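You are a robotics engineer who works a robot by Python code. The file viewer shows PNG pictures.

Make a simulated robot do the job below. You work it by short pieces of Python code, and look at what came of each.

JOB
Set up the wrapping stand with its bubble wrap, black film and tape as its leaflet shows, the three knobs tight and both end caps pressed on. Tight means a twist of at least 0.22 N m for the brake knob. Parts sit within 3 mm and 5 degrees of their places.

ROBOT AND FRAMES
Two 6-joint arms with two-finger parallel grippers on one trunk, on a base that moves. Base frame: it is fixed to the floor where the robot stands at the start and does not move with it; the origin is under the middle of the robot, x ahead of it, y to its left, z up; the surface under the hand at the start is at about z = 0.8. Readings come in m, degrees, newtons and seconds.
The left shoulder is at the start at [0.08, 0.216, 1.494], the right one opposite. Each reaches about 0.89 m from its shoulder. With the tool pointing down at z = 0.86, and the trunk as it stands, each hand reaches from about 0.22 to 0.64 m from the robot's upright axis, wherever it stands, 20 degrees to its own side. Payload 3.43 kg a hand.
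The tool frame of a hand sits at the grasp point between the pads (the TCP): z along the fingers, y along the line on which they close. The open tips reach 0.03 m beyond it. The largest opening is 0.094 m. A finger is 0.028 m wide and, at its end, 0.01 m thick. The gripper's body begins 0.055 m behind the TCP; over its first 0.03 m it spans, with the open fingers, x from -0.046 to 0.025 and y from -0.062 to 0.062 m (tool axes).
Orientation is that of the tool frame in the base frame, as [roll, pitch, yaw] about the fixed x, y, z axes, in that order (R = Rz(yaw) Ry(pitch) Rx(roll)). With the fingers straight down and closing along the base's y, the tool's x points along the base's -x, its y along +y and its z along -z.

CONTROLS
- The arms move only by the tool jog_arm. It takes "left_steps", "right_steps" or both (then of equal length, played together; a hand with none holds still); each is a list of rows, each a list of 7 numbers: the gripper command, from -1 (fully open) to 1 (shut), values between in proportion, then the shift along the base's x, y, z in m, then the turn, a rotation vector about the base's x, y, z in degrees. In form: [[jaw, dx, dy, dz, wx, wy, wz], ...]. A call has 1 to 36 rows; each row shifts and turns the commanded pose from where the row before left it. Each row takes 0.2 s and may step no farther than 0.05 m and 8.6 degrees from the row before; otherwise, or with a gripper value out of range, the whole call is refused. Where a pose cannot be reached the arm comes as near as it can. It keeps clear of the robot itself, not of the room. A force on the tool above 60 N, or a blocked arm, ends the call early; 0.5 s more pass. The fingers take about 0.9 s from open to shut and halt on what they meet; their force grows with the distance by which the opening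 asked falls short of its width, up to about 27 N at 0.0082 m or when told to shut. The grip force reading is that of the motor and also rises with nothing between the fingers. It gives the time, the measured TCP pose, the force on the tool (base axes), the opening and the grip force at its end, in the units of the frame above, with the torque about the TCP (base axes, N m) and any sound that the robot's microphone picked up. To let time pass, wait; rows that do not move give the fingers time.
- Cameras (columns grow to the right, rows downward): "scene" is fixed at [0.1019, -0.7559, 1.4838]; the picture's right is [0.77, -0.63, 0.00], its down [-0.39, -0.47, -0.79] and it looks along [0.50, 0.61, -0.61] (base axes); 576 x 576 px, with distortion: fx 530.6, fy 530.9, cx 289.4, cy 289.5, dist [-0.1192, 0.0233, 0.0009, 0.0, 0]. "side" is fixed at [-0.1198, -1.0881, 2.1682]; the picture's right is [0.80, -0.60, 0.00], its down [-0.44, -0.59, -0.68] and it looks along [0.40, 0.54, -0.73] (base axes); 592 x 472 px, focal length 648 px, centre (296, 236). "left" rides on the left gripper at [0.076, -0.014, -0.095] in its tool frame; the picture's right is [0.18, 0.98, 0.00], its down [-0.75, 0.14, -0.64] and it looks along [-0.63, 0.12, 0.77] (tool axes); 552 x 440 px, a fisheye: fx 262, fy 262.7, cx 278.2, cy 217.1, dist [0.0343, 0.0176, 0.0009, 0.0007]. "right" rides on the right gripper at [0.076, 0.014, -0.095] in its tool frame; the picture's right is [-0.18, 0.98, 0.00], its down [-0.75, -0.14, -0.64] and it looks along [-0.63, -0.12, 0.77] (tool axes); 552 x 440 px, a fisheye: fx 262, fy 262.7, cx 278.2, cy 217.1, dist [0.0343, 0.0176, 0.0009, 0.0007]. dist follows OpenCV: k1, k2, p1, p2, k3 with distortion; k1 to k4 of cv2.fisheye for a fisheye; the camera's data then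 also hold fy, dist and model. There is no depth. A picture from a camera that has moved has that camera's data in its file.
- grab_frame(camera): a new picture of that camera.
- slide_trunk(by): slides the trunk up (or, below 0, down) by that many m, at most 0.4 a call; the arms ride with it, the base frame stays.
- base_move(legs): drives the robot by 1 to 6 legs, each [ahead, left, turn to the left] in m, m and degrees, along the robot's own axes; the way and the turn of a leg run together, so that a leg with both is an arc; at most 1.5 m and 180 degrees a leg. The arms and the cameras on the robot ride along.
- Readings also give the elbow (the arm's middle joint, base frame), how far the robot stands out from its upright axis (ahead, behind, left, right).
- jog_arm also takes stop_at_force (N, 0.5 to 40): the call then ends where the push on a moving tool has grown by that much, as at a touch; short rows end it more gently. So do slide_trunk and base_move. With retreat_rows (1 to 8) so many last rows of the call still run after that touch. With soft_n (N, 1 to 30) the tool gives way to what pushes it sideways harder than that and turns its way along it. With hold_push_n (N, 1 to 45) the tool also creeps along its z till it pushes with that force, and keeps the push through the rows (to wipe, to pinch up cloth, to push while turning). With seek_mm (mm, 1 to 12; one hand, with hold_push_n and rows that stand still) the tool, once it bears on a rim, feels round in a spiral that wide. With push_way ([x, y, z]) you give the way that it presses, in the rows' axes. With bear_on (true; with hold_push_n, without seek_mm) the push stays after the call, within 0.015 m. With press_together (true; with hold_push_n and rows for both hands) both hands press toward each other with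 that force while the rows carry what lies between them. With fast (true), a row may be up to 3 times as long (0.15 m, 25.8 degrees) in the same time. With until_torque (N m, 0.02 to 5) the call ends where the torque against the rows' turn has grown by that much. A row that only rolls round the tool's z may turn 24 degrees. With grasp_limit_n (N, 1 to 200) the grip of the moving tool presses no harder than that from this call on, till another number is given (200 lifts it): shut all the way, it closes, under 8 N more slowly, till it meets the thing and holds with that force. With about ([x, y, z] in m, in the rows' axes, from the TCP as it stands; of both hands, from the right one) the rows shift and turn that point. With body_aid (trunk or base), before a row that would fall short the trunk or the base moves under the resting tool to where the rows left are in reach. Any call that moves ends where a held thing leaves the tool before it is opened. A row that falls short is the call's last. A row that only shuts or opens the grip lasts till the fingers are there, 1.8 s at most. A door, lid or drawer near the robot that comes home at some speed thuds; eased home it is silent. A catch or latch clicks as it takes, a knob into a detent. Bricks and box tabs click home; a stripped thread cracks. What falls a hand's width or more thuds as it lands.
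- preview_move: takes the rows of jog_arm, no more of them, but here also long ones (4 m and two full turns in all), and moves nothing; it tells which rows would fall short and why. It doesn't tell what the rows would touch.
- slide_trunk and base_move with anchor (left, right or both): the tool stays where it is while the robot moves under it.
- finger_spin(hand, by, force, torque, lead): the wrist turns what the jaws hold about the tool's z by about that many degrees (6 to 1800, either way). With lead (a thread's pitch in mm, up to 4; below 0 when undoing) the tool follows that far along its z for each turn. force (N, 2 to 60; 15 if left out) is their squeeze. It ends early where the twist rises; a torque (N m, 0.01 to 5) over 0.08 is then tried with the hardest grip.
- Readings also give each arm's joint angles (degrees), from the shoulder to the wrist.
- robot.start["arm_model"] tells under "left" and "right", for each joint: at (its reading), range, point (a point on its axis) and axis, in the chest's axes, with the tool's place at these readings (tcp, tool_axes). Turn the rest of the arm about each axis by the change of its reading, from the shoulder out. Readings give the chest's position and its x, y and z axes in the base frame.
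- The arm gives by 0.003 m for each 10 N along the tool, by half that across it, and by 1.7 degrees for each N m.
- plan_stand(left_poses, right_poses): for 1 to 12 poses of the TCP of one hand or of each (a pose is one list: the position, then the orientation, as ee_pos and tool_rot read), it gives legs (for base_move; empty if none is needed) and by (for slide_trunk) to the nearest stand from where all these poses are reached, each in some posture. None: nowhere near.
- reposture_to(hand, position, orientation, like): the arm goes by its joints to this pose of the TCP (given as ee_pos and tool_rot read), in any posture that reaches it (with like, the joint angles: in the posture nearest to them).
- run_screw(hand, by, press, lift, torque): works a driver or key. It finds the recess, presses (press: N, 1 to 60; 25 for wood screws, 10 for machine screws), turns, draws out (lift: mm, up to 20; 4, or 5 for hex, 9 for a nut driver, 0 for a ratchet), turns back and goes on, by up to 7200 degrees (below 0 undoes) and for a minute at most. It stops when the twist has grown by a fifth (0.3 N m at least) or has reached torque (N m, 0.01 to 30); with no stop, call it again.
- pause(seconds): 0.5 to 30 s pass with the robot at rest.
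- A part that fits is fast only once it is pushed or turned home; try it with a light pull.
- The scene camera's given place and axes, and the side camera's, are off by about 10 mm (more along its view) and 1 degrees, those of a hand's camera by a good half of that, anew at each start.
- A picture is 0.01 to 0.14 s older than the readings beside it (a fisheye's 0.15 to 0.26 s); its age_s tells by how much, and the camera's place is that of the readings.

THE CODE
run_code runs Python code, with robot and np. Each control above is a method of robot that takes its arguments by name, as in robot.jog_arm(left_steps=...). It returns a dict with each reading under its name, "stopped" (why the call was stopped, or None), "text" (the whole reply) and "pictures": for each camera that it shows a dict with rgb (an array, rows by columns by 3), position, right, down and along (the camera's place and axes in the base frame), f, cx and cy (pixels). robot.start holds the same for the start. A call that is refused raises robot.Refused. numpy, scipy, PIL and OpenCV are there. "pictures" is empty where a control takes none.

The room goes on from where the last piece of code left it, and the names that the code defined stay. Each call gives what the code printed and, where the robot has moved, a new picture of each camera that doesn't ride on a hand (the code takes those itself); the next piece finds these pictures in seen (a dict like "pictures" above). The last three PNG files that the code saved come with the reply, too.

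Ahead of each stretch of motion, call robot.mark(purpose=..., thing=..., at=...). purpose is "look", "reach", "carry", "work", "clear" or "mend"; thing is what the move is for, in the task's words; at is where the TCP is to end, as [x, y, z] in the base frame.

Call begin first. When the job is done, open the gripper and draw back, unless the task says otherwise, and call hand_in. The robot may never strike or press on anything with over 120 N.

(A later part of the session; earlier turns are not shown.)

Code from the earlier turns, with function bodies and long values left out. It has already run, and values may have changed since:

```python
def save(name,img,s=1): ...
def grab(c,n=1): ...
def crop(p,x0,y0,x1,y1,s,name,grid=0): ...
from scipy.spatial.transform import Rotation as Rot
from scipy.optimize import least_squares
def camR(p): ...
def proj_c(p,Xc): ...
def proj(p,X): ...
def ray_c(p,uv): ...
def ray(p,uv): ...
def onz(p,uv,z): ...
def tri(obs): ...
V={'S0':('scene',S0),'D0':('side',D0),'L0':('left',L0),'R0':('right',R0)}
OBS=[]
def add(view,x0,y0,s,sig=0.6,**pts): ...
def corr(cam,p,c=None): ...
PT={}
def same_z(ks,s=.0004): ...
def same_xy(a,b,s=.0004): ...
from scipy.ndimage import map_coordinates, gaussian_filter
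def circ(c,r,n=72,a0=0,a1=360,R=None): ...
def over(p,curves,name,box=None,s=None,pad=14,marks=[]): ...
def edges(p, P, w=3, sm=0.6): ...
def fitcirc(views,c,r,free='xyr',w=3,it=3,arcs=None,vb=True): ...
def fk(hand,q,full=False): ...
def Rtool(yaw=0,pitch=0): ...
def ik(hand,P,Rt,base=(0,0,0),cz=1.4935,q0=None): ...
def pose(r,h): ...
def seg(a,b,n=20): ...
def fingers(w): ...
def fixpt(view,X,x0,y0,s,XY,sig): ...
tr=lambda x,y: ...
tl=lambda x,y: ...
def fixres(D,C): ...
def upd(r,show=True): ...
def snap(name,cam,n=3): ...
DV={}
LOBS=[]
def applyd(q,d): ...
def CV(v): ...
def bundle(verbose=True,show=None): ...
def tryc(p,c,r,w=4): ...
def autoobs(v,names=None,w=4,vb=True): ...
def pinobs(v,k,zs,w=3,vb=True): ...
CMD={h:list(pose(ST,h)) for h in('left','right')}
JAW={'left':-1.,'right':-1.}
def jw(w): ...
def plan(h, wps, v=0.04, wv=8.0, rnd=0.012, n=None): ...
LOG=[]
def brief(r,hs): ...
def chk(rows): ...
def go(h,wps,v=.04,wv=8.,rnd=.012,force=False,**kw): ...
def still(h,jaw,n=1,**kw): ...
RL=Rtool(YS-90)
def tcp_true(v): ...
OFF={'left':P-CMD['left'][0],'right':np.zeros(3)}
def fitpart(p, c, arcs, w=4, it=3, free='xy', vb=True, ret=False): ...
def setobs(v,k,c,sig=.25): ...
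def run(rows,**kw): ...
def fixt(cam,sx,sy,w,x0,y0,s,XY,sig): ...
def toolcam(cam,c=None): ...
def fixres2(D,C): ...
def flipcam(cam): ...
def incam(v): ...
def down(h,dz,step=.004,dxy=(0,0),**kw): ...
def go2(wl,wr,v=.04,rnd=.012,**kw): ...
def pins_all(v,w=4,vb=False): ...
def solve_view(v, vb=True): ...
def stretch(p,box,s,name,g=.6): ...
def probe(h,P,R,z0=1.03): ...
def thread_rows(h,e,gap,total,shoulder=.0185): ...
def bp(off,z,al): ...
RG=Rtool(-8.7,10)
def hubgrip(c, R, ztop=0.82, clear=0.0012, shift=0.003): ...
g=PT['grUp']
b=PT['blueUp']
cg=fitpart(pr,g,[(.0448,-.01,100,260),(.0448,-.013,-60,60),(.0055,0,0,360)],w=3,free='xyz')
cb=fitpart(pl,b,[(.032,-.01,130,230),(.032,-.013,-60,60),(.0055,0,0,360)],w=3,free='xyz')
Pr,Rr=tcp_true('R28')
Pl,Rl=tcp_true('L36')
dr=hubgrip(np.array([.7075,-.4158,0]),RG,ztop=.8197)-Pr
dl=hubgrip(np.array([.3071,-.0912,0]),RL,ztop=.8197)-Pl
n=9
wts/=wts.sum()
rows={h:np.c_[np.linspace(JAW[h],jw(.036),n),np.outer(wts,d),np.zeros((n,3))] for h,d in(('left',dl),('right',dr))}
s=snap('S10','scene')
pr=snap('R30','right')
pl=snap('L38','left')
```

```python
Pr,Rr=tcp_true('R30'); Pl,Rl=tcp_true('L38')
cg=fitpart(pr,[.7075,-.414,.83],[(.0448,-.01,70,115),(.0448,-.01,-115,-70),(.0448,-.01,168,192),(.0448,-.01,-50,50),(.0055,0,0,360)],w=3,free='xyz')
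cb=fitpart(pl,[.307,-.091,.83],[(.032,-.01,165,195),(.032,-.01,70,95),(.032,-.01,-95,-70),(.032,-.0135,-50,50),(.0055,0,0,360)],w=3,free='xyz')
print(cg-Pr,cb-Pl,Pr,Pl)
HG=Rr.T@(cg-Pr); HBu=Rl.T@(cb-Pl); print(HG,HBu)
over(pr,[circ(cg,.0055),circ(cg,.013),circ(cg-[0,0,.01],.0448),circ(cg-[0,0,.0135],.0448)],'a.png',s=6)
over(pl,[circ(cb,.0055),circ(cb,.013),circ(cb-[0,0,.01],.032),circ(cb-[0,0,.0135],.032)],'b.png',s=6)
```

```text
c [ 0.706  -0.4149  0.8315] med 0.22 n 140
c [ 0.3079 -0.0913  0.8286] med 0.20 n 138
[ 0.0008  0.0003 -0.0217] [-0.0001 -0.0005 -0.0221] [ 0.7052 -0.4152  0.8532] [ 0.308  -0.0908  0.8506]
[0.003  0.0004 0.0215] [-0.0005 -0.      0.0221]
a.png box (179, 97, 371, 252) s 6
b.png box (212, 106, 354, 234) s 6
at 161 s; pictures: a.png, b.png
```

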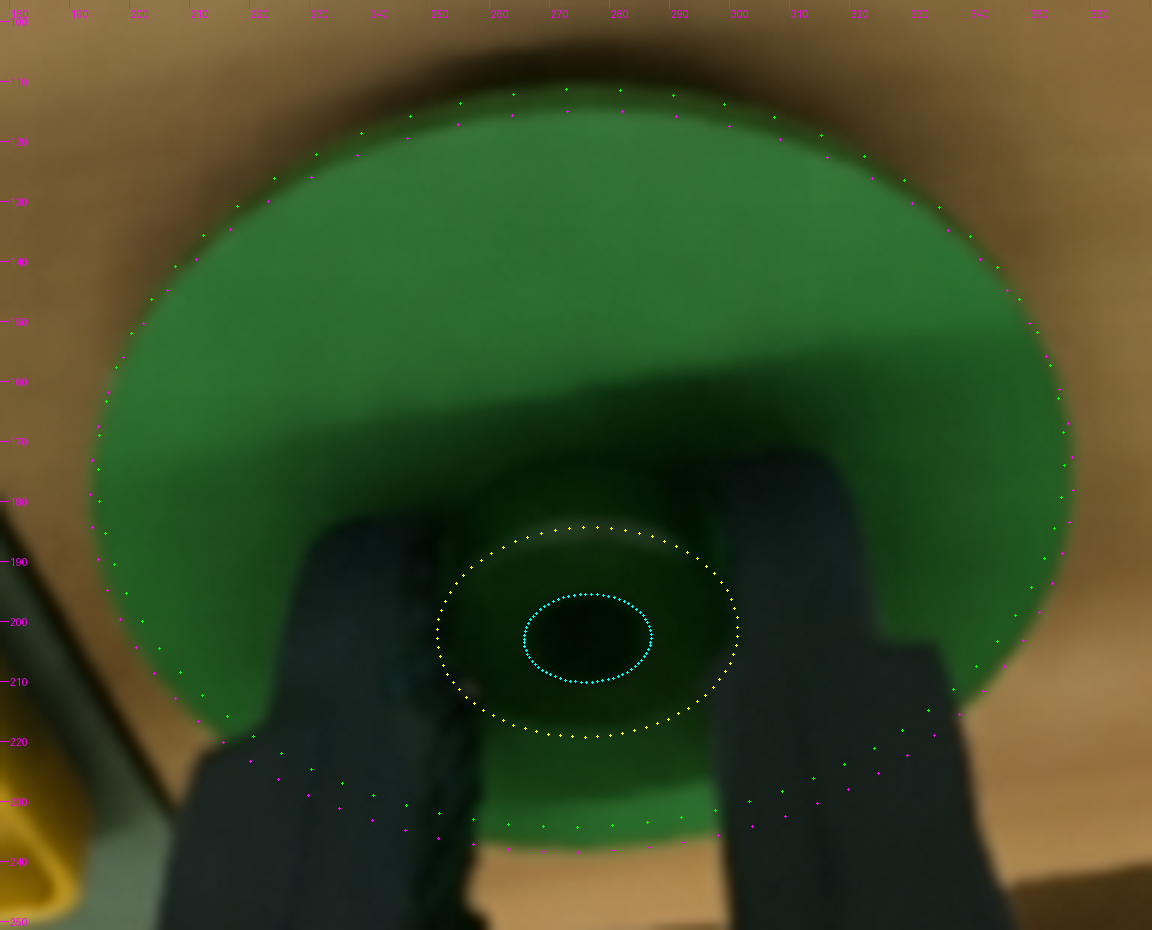

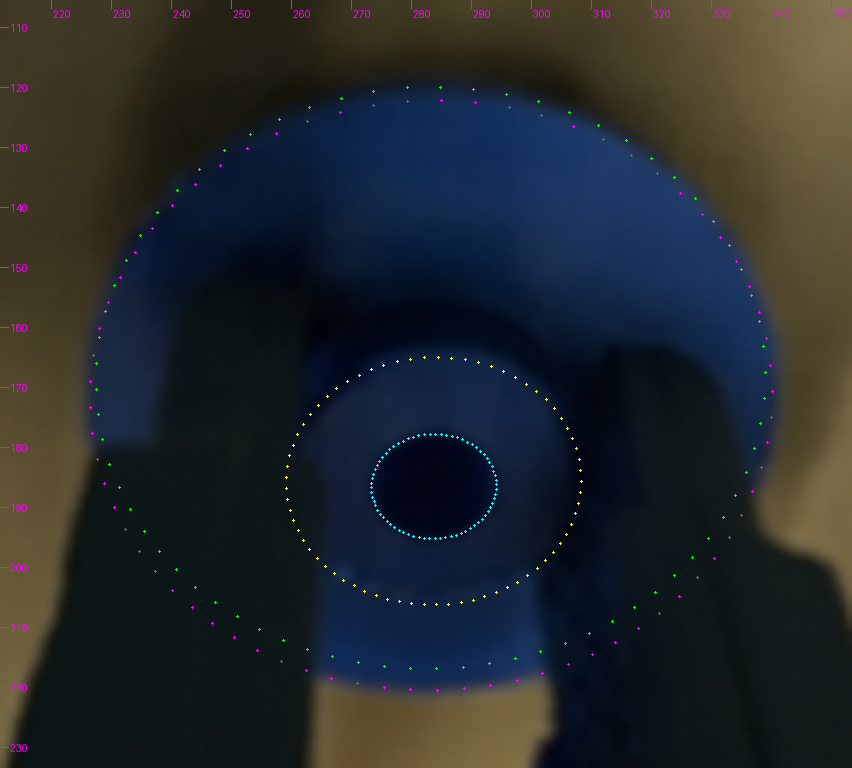

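```python
OFF['right']=np.array([-.0012,.002,.003])
HGw=RG@HG+np.array([.0005,0,-.0005])
TT=PT['sTt']+[0,0,.005+.030]-HGw; print(TT)
wr=[(CMD['right'][0]+[-.006,.001,.025],RG,None),(np.array([.665,-.39,.955]),RG,None),(TT-OFF['right'],RG,None)]
wl=[(CMD['left'][0]+[0,0,.04],RL,None),(np.array([.40,.04,.945]),RL,None)]
robot.mark(purpose='carry',thing='green upper cone',at=list(TT-[0,0,.05]))
r=go2(wl,wr,v=.03)
v='R31'; p=snap(v,'right'); s=snap('S11','scene')
over(p,[np.array([PT[k] for k in('plNR','plFR','sTt','sFt','pRt','pRb','pLt','sBt','trFR')])],'a.png',box=(0,0,552,440),s=2)
crop(s,270,260,390,420,7,'b.png',10)
```

```text
[ 0.5561 -0.319   0.9661]
left pos [0.3977 0.0453 0.9469] -cmd [-2.3  5.3  1.9] rot [-0.   0.   0.2] F [0.4, -1.0, -0.7] T [-0.01, -0.02, 0.02] w 0.0248 ff 21.3
right pos [ 0.555  -0.3185  0.9655] -cmd [-2.3  2.5  2.4] rot [ 0.1  -0.01  0.22] F [-0.4, -0.3, -1.5] T [0.01, 0.01, -0.02] w 0.0254 ff 20.7
t 163.5 chest [0.0689, -0.001, 1.4168] stopped None | left joints allow a turn about the tool's z of: [100.0, -230.0] / right joints allow a turn about the tool's z of: [170.0, -160.0]
R31 cam in tool [ 77.5  14.3 -94.7] rot [0.06 0.05 0.06]
a.png box (0, 0, 552, 440) s 2
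at 163 s; pictures: scene, side, a.png, b.png
```

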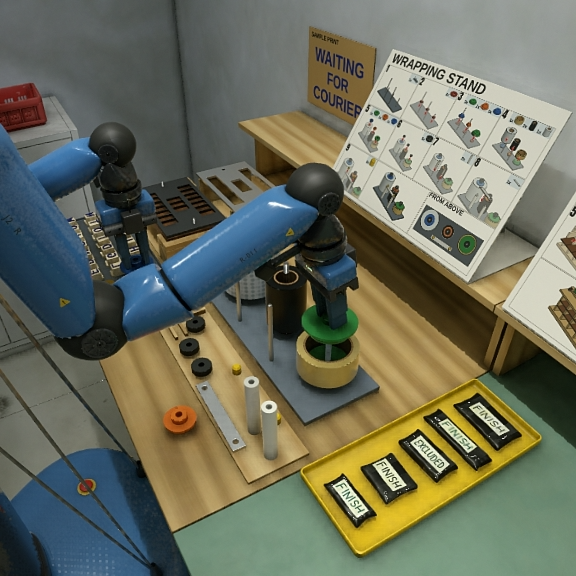

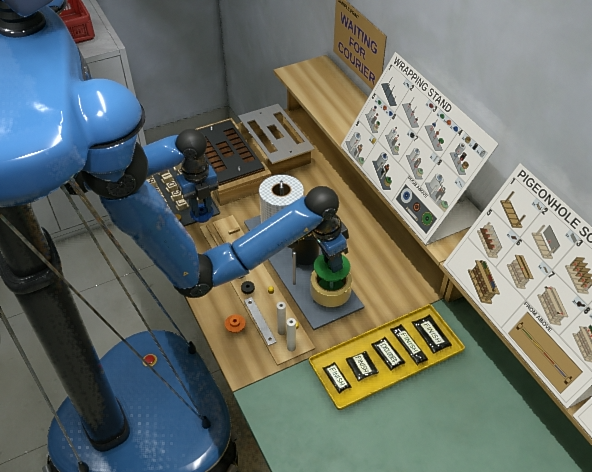

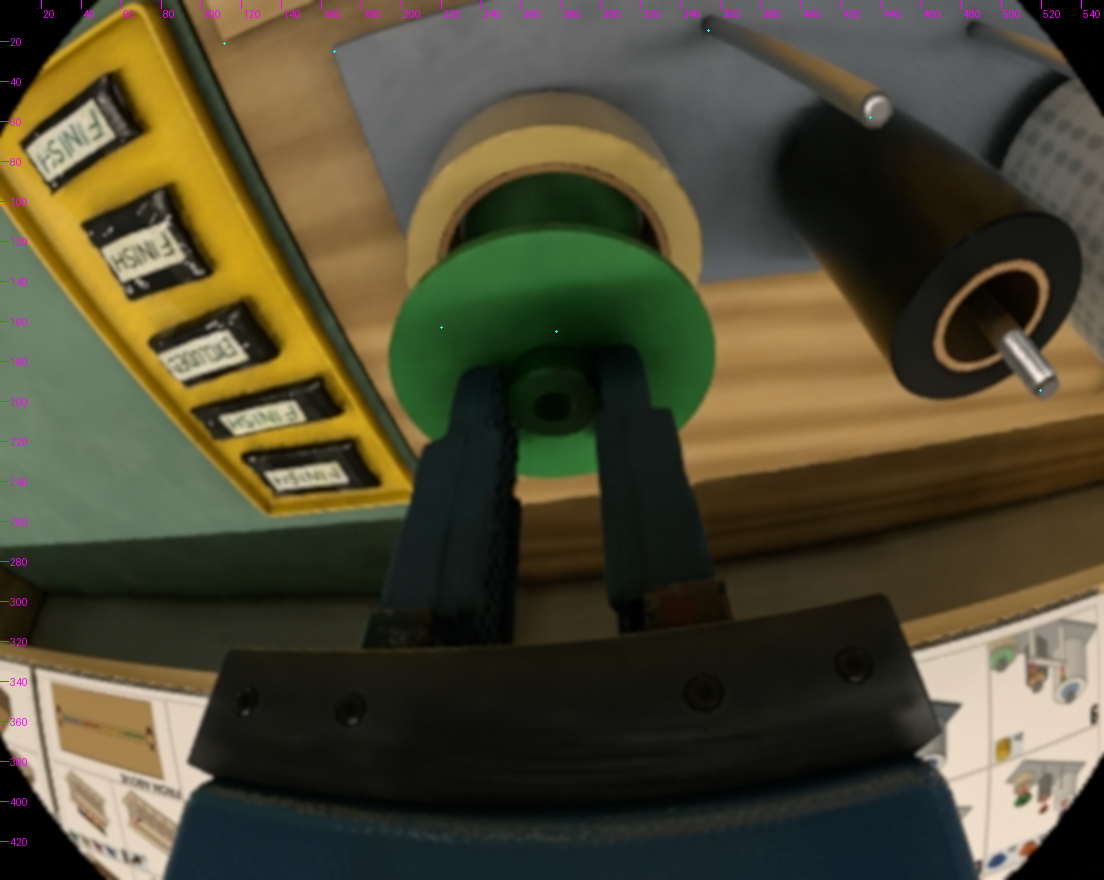

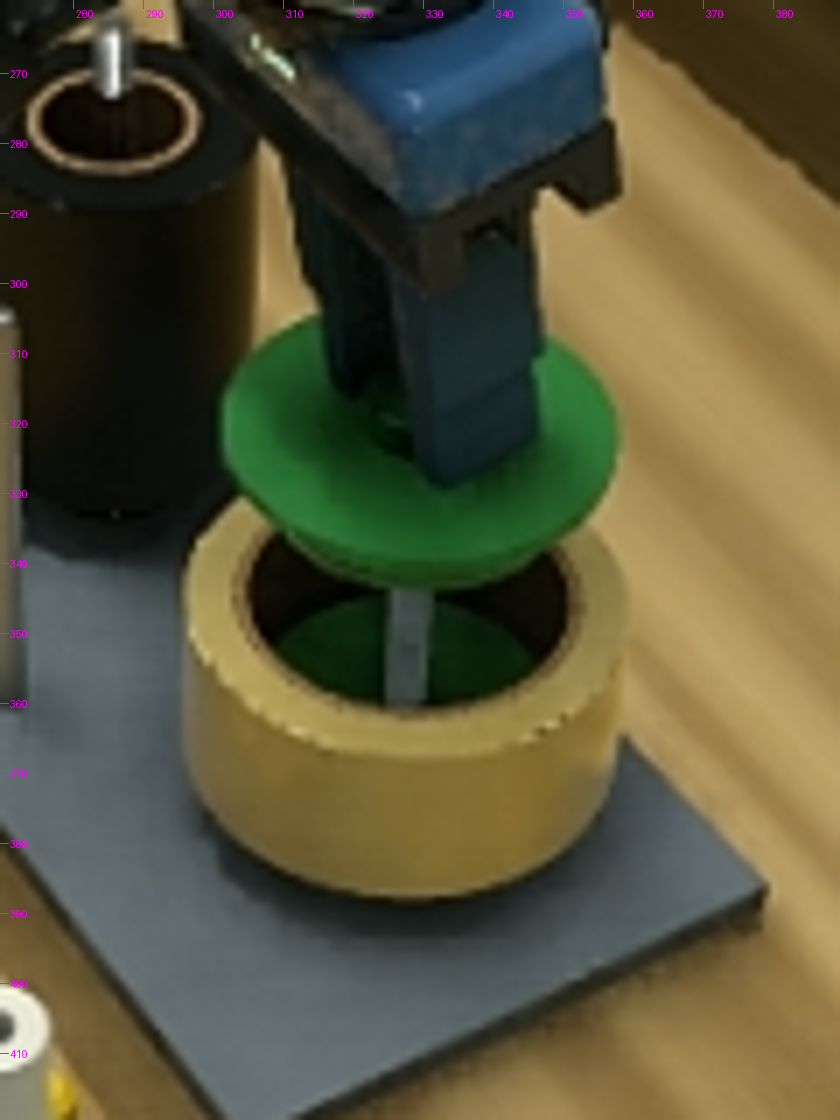

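```python
crop(p,410,30,470,80,12,'a.png',10); crop(p,490,160,545,210,12,'b.png',10); crop(p,95,5,185,45,12,'c.png',10)
```

```text
at 163 s; pictures: a.png, b.png, c.png
```

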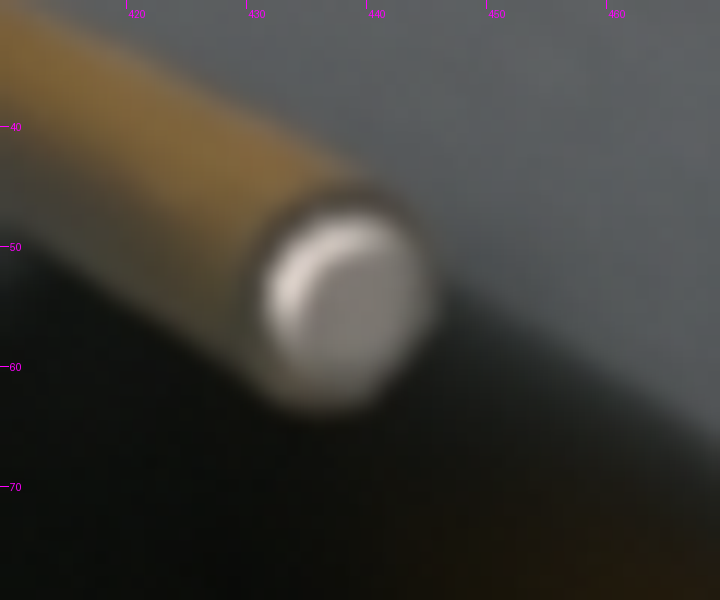

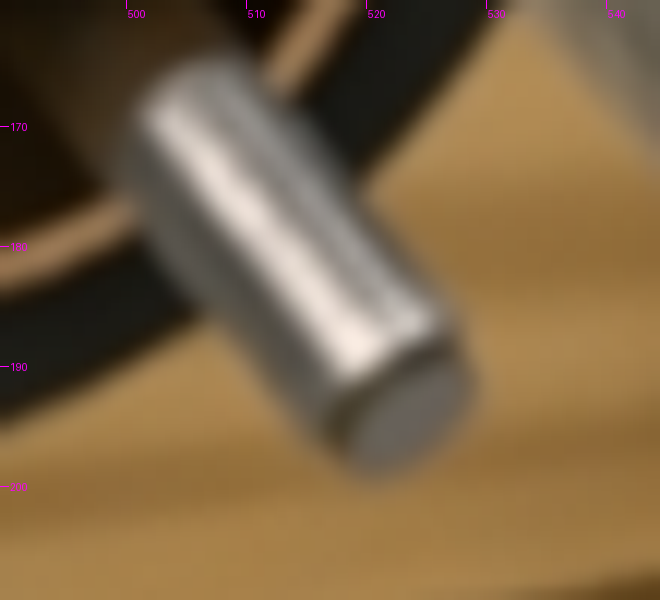

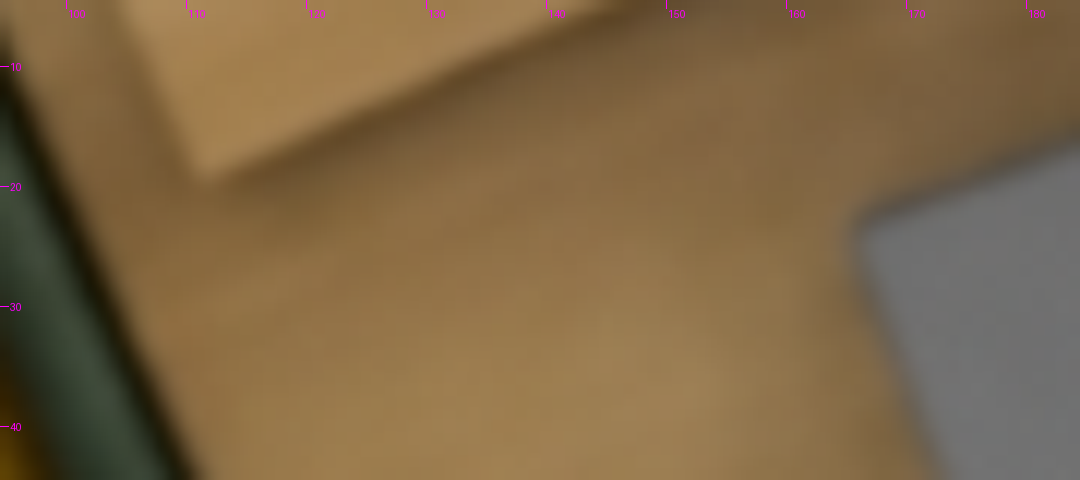

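```python
add(v,410,30,12,sig=.5,pRt=(357,306)); add(v,490,160,12,sig=.5,sFt=(412,413)); add(v,95,5,12,sig=.7,trFR=(199,188),plNR=(848,222))
solve_view(v); pinobs(v,'pRt',[.83,.86,.89,.91,.925]); pinobs(v,'sFt',[.945,.952]); P,R=solve_view(v); p=CV(v)
def fitheld(items,c,prm,free,w=3,it=3,vb=True,tilt=(0,0)):
    # items: (cam, radius key or value, dz key or value, a0, a1, weight); angle 0 = side nearest that camera
    S=dict(x=c[0],y=c[1],z=c[2],tx=np.radians(tilt[0]),ty=np.radians(tilt[1]),**prm)
    val=lambda S,k: S[k] if isinstance(k,str) else k
    def curve(S,itm,a0,a1,n):
        q=itm[0]; C=np.array([S['x'],S['y'],S['z']]); Rm=Rot.from_rotvec([S['tx'],S['ty'],0]).as_matrix()
        d=q['position']-C; a=np.degrees(np.arctan2(d[1],d[0]))
        return circ(C+Rm@[0,0,val(S,itm[2])],val(S,itm[1]),n,a+a0,a+a1,Rm)
    for k in range(it):
        E=[edges(m[0],curve(S,m,m[3],m[4],max(8,int((m[4]-m[3])/4))),w if k==0 else min(w,1.6))[0] for m in items]
        def f(x,parts=False):
            T=dict(S); T.update(zip(free,x)); out=[]
            for m,e in zip(items,E):
                if len(e)==0: out.append(np.zeros(0)); continue
                u=proj(m[0],curve(T,m,m[3]-15,m[4]+15,240)); t=np.gradient(u,axis=0); t/=np.linalg.norm(t,axis=1)[:,None]
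                i=np.linalg.norm(e[:,None]-u[None],axis=2).argmin(1); d=e-u[i]
                out.append((d[:,0]*t[i,1]-d[:,1]*t[i,0])*(m[5] if len(m)>5 else 1))
            return out if parts else np.concatenate(out)
        sl=least_squares(f,[S[k_] for k_ in free],loss='cauchy',f_scale=.3,x_scale=[.01 if k_ in('tx','ty') else .001 for k_ in free],diff_step=None); res=f(sl.x,True); S.update(zip(free,sl.x))
    C=np.array([S['x'],S['y'],S['z']]); Rm=Rot.from_rotvec([S['tx'],S['ty'],0]).as_matrix()
    if vb: print('c',C,'tilt',np.round(np.degrees([S['tx'],S['ty']]),2),{k:round(S[k]*1e3,2) for k in prm},' '.join('%d:%.2f/%.2f'%(len(r),np.median(r),np.std(r)) for r in res if len(r)))
    return C,Rm,S,[curve(S,m,m[3],m[4],40) for m in items]
c0=P+R@HG; print(c0,np.round((c0-PT['sTt'])*1e3,1))
s=CV('S11')
items=[(p,'r',-.01,70,115),(p,'r',-.01,-115,-70),(p,'r',-.01,168,192),(p,'r',-.01,-50,50),(p,'rh','h',0,360),(s,'r',-.01,90,140),(s,'r',-.01,-130,-90),(s,'r','t',-80,80)]
for fr in (['x','y','z','rh','h','t'],['x','y','z','r','rh','h','t'],['x','y','z','r','rh','h','t','tx','ty']):
    C,Rm,S,cv=fitheld(items,c0,dict(r=.0448,rh=.0053,h=0.,t=-.014),fr); print('   e',np.round((C+Rm@[0,0,-.03]-PT['sTt'])*1e3,1))
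over(s,cv[5:]+[seg(PT['sTb'],PT['sTt'])],'b.png',box=(290,295,370,370),s=12)
```

```text
R31 n 4 0 rms 0.70 sd [0.32 0.37 0.34] tcp [ 0.5548 -0.3208  0.9646] off [-2.5  0.2  1.5] rot [0.09 0.01 0.09]
R31 pRt 0.2(d7.8) 0.1(d7.6) 0.2(d7.8) 0.5(d7.9) -
R31 sFt -0.4(d10.1) -
R31 n 4 5 rms 0.67 sd [0.31 0.35 0.33] tcp [ 0.5549 -0.3207  0.9646] off [-2.3  0.2  1.4] rot [ 0.07 -0.01  0.12]
[ 0.5558 -0.3204  0.9429] [-1.6 -1.7 33.9]
c [ 0.5557 -0.3203  0.9428] tilt [0. 0.] {'r': 44.8, 'rh': np.float64(5.42), 'h': np.float64(0.24), 't': np.float64(-11.96)} 11:0.01/0.08 11:0.12/0.10 8:0.02/0.10 20:-0.01/0.44 74:0.00/0.30 12:-0.35/0.26 10:-0.79/0.33 28:0.01/0.53
   e [-1.7 -1.7  3.9]
c [ 0.5554 -0.3203  0.9431] tilt [0. 0.] {'r': np.float64(44.65), 'rh': np.float64(5.4), 'h': np.float64(0.21), 't': np.float64(-12.53)} 11:-0.01/0.08 11:0.11/0.10 8:0.00/0.10 19:-0.02/0.36 74:0.01/0.29 12:-0.48/0.22 10:-0.71/0.31 27:0.03/0.51
   e [-2.  -1.6  4.2]
c [ 0.5555 -0.3203  0.9431] tilt [-0.09 -0.01] {'r': np.float64(44.66), 'rh': np.float64(5.4), 'h': np.float64(0.22), 't': np.float64(-12.51)} 11:0.01/0.08 11:0.01/0.11 8:0.09/0.09 19:-0.01/0.36 74:-0.01/0.30 12:-0.48/0.22 10:-0.72/0.32 27:0.05/0.53
   e [-1.9 -1.6  4.1]
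b.png box (290, 295, 370, 370) s 12
at 163 s; pictures: b.png
```

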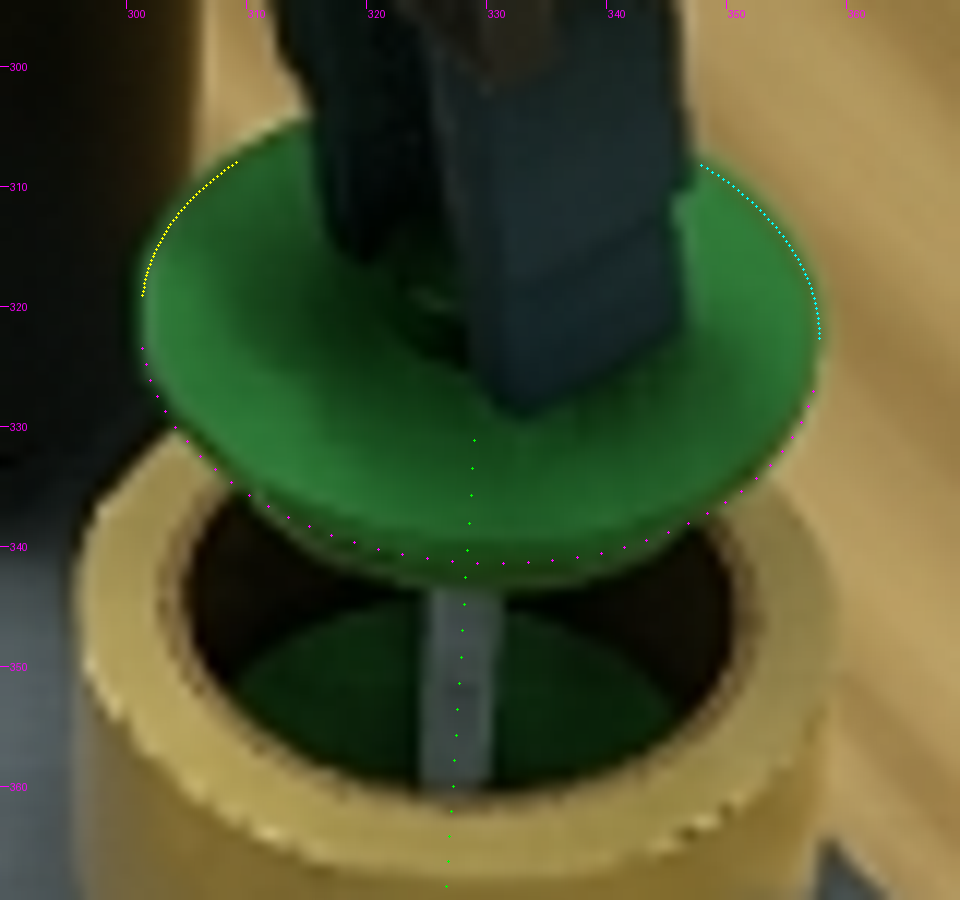

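```python
j=JAW['right']
rows=[[j,.0018,.0017,-.001,0,0,0],[j,0,0,-.0015,0,0,0]]+[[j,0,0,-.003,0,0,0]]*5
r=run({'right':rows},stop_at_force=4)
v='R32'; p=snap(v,'right'); s=snap('S12','scene')
def resolve(v,prev,w=6):
    # carry hand-picked point observations from an earlier view by template matching
    import cv2
    a=V[prev][1]['rgb']; b=V[v][1]['rgb']; pa=CV(prev); DV.setdefault(v,np.zeros(6)); pb=CV(v); out=[]
    for o in [o for o in OBS if o[0]==prev and o[3]>.3]:
        X=PT[o[1]]; u0=o[2]; u1=proj(pb,X)[0]+(u0-proj(pa,X)[0])
        if not(6<u1[0]<546 and 6<u1[1]<434): continue
        # local affine warp from the horizontal plane through the point
        E=X+np.array([[0,0,0],[.003,0,0],[0,.003,0]]); A=proj(pa,E); B=proj(pb,E); M=np.linalg.solve(B[1:]-B[0],A[1:]-A[0])
        g=np.mgrid[-7:7.1:.5,-7:7.1:.5].reshape(2,-1).T
        sm=lambda im,Q: np.stack([map_coordinates(im[...,c].astype(float),[Q[:,1],Q[:,0]],order=1,mode='nearest') for c in range(3)],-1)
        T=sm(a,u0+g@M); T-=T.mean(0); T/=np.linalg.norm(T)
        def sc(d):
            I=sm(b,u1+d+g); I-=I.mean(0); return -(I*T).sum()/np.linalg.norm(I)
        best=min(((sc(np.array([x,y])),x,y) for x in np.arange(-w,w+.1,1) for y in np.arange(-w,w+.1,1)))
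        from scipy.optimize import minimize
        m=minimize(sc,best[1:],method='Nelder-Mead',options=dict(xatol=.02,fatol=1e-5,initial_simplex=np.array(best[1:])+np.array([[0,0],[.5,0],[0,.5]])))
        out.append('%s %s %.2f'%(o[1],np.round(m.x,1),-m.fun))
        if -m.fun>.85: OBS[:]=[q for q in OBS if not(q[0]==v and q[1]==o[1])]; OBS.append((v,o[1],u1+m.x,o[3]))
    print(v,' | '.join(out))
resolve(v,'R31'); solve_view(v); pinobs(v,'pRt',[.83,.86,.89,.91,.925]); pinobs(v,'sFt',[.945,.952]); P,R=solve_view(v); p=CV(v)
c0=P+R@HG
items=[(p,'r',-.01,70,115),(p,'r',-.01,-115,-70),(p,'r',-.01,168,192),(p,'r',-.01,-50,50),(p,'rh','h',0,360)]
C,Rm,S,cv=fitheld(items,c0,dict(r=.0448,rh=.0054,h=0.),['x','y','z','h','tx','ty']); print('   e',np.round((C+Rm@[0,0,-.03]-PT['sTt'])*1e3,1))
save('a.png',p['rgb'],2)
```

```text
right pos [ 0.5586 -0.3169  0.9473] -cmd [-0.5  2.4  1.7] rot [-0.   0.   0.2] F [-0.5, 0.0, -0.1] T [0.01, 0.01, 0.0] w 0.0254 ff 20.9
t 165.3 chest [0.0686, -0.0009, 1.4168] stopped None | right joints allow a turn about the tool's z of: [170.0, -160.0]
R32 cam in tool [ 78.8  13.7 -95.2] rot [-0.07  0.06  0.15]
R32 pRt [ 0.6 -4.2] 0.99 | sFt [ 1. -3.] 0.89 | trFR [ 0.1 -2.1] 0.99 | plNR [ 0.3 -2.2] 0.99
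R32 n 4 0 rms 0.61 sd [0.28 0.33 0.29] tcp [ 0.5566 -0.3189  0.9487] off [-2.5  0.4  3.1] rot [ 0.14 -0.02  0.02]
R32 pRt 0.2(d7.7) 0.1(d7.6) 0.1(d7.8) - -
R32 sFt -1.7(d8.7) -
R32 n 4 4 rms 1.20 sd [0.29 0.33 0.3 ] tcp [ 0.5567 -0.3187  0.9487] off [-2.4  0.5  3.1] rot [ 0.11 -0.05  0.06]
c [ 0.5576 -0.3182  0.9268] tilt [-0.3  -0.01] {'r': 44.8, 'rh': 5.4, 'h': np.float64(0.23)} 11:0.01/0.10 11:-0.00/0.17 8:0.05/0.09 22:-0.08/0.47 72:-0.11/0.27
   e [  0.2   0.3 -12.1]
at 165 s; pictures: scene, side, a.png
```

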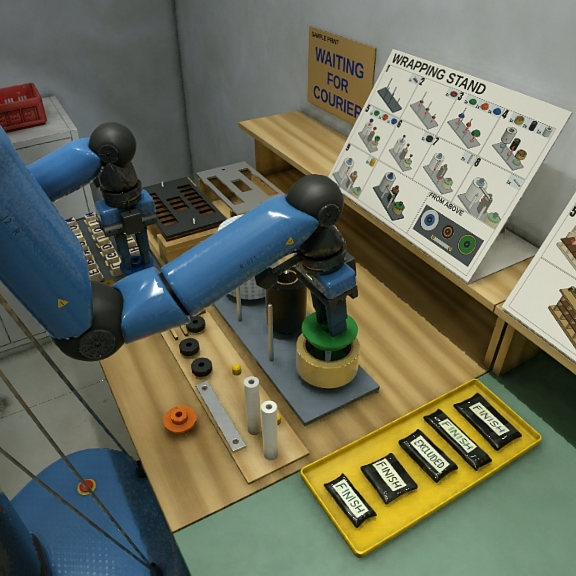

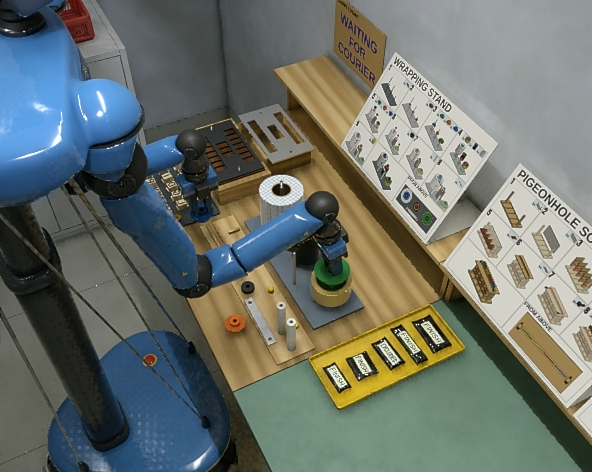

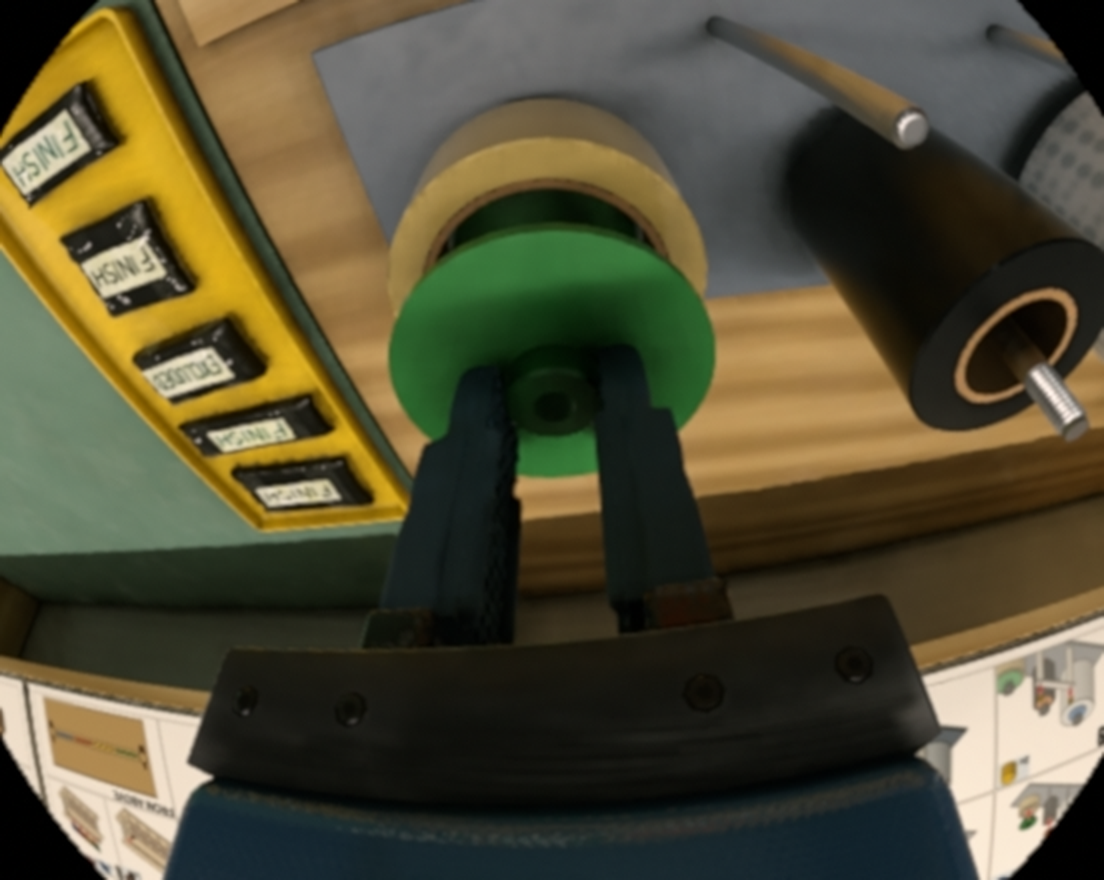

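```python
rows=[[j,0,-.0002,-.004,0,0,0]]+[[j,0,0,-.002,0,0,0]]*3+[[j,0,0,-.004,0,0,0]]*5+[[j,0,0,-.002,0,0,0]]*4
r=run({'right':rows},stop_at_force=5)
v='R33'; p=snap(v,'right'); s=snap('S13','scene'); save('a.png',p['rgb'],2); crop(s,270,280,390,420,7,'b.png',10)
```

```text
right pos [ 0.5563 -0.3179  0.9413] -cmd [-2.8  1.6  3.1] rot [0.11 0.08 0.22] F [0.0, -0.1, 1.3] T [-0.02, 0.01, 0.04] w 0.0254 ff 20.4
t 166.8 chest [0.0685, -0.0007, 1.4168] stopped stopped in row 5 (right hand): the force on the tool changed by as much as was asked; the commanded pose now lies on the row's line, as far along as the tool got | right joints allow a turn about the tool's z of: [170.0, -160.0] / stopped in row 5 (right hand): the force on the tool changed by as much as was asked; the commanded pose now lies on the row's line, as far along as the tool got
R33 cam in tool [ 74.8  14.9 -94.9] rot [0.01 0.05 0.14]
at 167 s; pictures: scene, side, a.png, b.png
```

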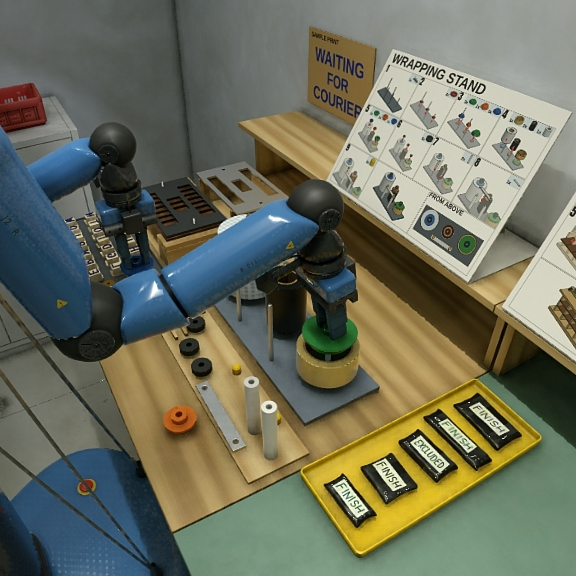

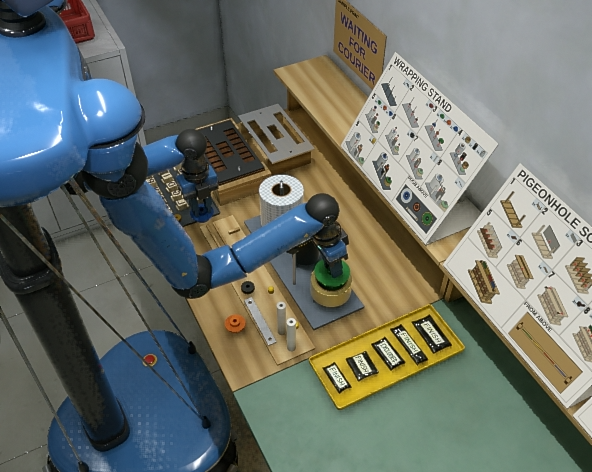

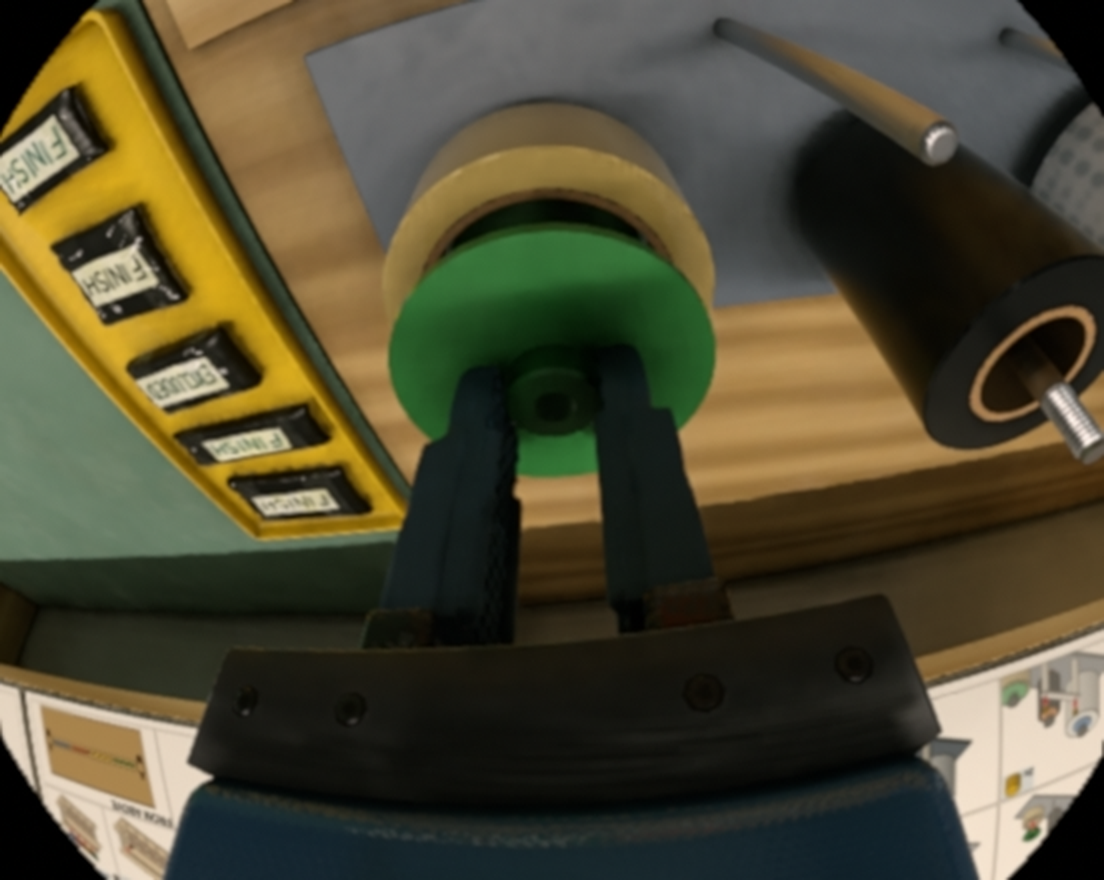

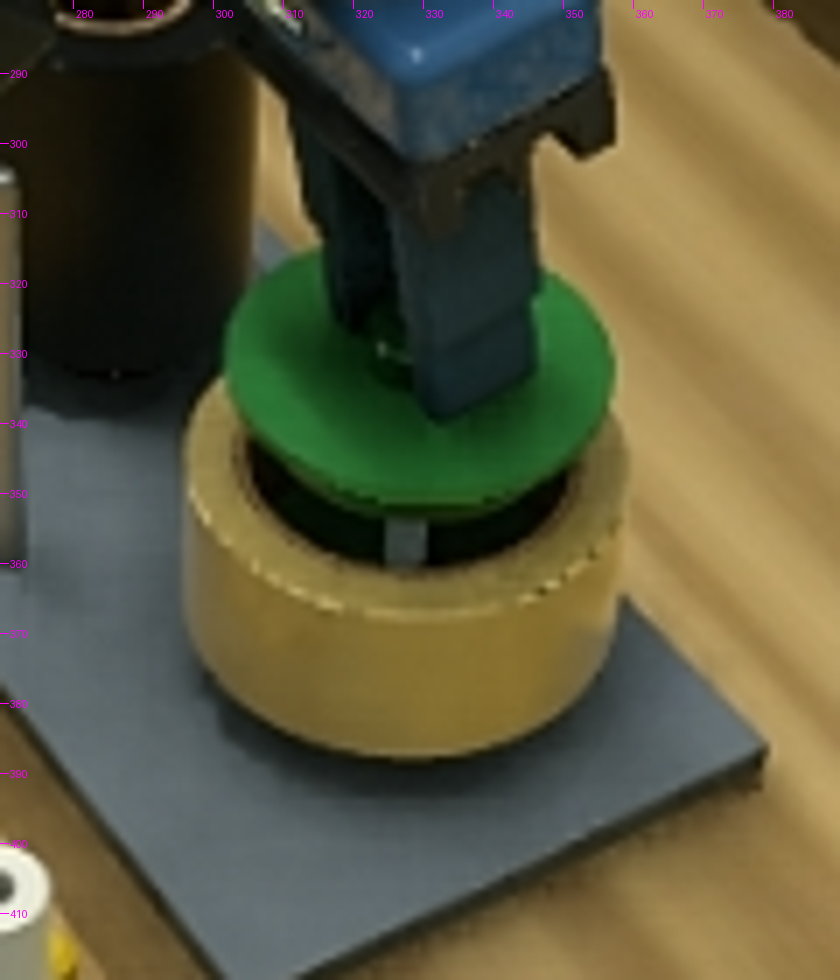

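```python
print(LOG[-1])
resolve(v,'R32'); solve_view(v); pinobs(v,'pRt',[.83,.86,.89,.91,.925]); P,R=solve_view(v); p=CV(v); s=CV('S13')
c0=P+R@HG
items=[(p,'r',-.01,70,115),(p,'r',-.01,-115,-70),(p,'r',-.01,168,192),(p,'r',-.01,-50,50),(p,'rh','h',0,360)]
C,Rm,S,cv=fitheld(items,c0,dict(r=.0448,rh=.0054,h=0.),['x','y','z','h','tx','ty']); print('   e',np.round((C+Rm@[0,0,-.03]-PT['sTt'])*1e3,1))
# tape rim and core in the same views
for q,nm in((p,'hand'),(s,'scene')):
    it=[(q,'ro',0,-60,60),(q,'ri',0,-50,50)] if nm=='hand' else [(q,'ro',-.048,-70,70),(q,'ri',0,-60,60)]
    fitheld(it,np.r_[PT['sTt'][:2],.8785],dict(ro=.0525,ri=.038),['x','y','ro','ri'])
it=[(s,'r',-.01,85,135),(s,'r',-.01,-130,-85),(s,'r','t',50,85),(s,'r','t',-85,-50)]
fitheld(it,C,dict(r=.0448,t=-.013),['x','y','r'])
pinobs('S13','sTt',[.866,.872],w=2); pinobs('S11','sTt',[.858,.865,.872,.88],w=2)
LOBS[:]=[o for o in LOBS if o[0] not in('S11','S13')]
```

```text
time_s: 166.8
left_ee_pos: [0.3977, 0.0456, 0.9467]
left_tool_rot: [-180.0, 0.0, 81.5]
left_ft_force: [0.0, -0.1, -0.4]
left_ft_torque: [0.0, 0.01, 0.01]
left_grip_width: 0.0248
left_finger_force: 21.5
left_joint angles: [-29.2, -10.1, 0.0, 124.8, 0.0, -114.6, -63.4]
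left_elbow: [0.1491, 0.2213, 1.0545]
right_ee_pos: [0.5563, -0.3179, 0.9413]
right_tool_rot: [179.9, 9.9, 171.5]
right_ft_force: [0.0, -0.1, 1.3]
right_ft_torque: [-0.02, 0.01, 0.04]
right_grip_width: 0.0254
right_finger_force: 20.4
right_joint angles: [6.6, 9.4, 0.0, 101.3, 0.8, -100.8, -3.9]
right_elbow: [0.2188, -0.2447, 1.0651]
right joints allow a turn about the tool's z of: [170.0, -160.0]
trunk travel left (down, up): [-0.749, 0.091]
robot x, y, heading: [0.0699, -0.0001, -6.2]
stands out: [0.554, 0.392, 0.319, 0.321]
chest position: [0.0685, -0.0007, 1.4168]
chest axes: [[0.9945, -0.1046, 0.0], [0.1046, 0.9945, 0.0], [0.0, 0.0, 1.0]]
stopped in row 5 (right hand): the force on the tool changed by as much as was asked; the commanded pose now lies on the row's line, as far along as the tool got
R33 pRt [4.8 3.1] 0.99 | sFt [2.4 3.2] 0.98 | trFR [-1.2  0.2] 0.99 | plNR [-0.7  0.3] 1.00
R33 n 4 0 rms 0.73 sd [0.27 0.33 0.28] tcp [ 0.557  -0.3194  0.9405] off [-2.1  0.1  2.3] rot [0.18 0.1  0.07]
R33 pRt 0.4(d7.9) 0.2(d7.8) 0.1(d7.7) - -
R33 n 4 3 rms 0.66 sd [0.27 0.32 0.28] tcp [ 0.557  -0.3194  0.9405] off [-2.1  0.1  2.3] rot [0.16 0.07 0.06]
c [ 0.5579 -0.319   0.9186] tilt [-0.    0.22] {'r': 44.8, 'rh': 5.4, 'h': np.float64(0.24)} 11:-0.01/0.09 11:-0.00/0.08 8:-0.00/0.16 22:0.01/0.32 67:-0.00/0.37
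   e [  0.4  -0.3 -20.3]
c [ 0.5559 -0.3186  0.8785] tilt [0. 0.] {'ro': np.float64(52.4), 'ri': np.float64(37.38)} 29:0.01/0.19 25:-0.00/0.17
c [ 0.5578 -0.3174  0.8785] tilt [0. 0.] {'ro': np.float64(52.37), 'ri': np.float64(38.3)} 35:-0.00/0.10 29:0.01/0.33
c [ 0.5589 -0.3178  0.9186] tilt [0. 0.] {'r': np.float64(45.22), 't': -13.0} 12:0.06/0.08 11:-0.09/0.27 7:-0.10/0.24 8:0.10/0.63
S13 sTt - -
S11 sTt -0.0(d10.0) 0.1(d9.8) -0.1(d9.9) -0.2(d10.0)
at 167 s; pictures: none, as the robot has not moved
```

```python
rows=[[j,-.0006,.0005,.0007,0,0,0],[j,0,0,0,0,0,0]]+[[j,0,0,-.0015,0,0,0]]*3+[[j,0,0,-.004,0,0,0]]*5+[[j,0,0,-.002,0,0,0]]*4
r=run({'right':rows},stop_at_force=6)
v='R34'; p=snap(v,'right'); s=snap('S14','scene'); save('a.png',p['rgb'],2); crop(s,270,280,390,420,7,'b.png',10)
```

```text
right pos [ 0.5559 -0.3174  0.9413] -cmd [-2.6  1.6  2.3] rot [-0.11 -0.08  0.18] F [-0.7, -0.6, -0.3] T [-0.02, 0.01, -0.01] w 0.0254 ff 20.9
t 168.5 chest [0.0687, -0.0008, 1.4168] stopped stopped in row 6 (right hand): the force on the tool changed by as much as was asked; the commanded pose now lies on the row's line, as far along as the tool got | right joints allow a turn about the tool's z of: [170.0, -160.0] / stopped in row 6 (right hand): the force on the tool changed by as much as was asked; the commanded pose now lies on the row's line, as far along as the tool got
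R34 cam in tool [ 75.5  15.3 -93.9] rot [-0.14  0.04  0.09]
at 169 s; pictures: scene, side, a.png, b.png
```

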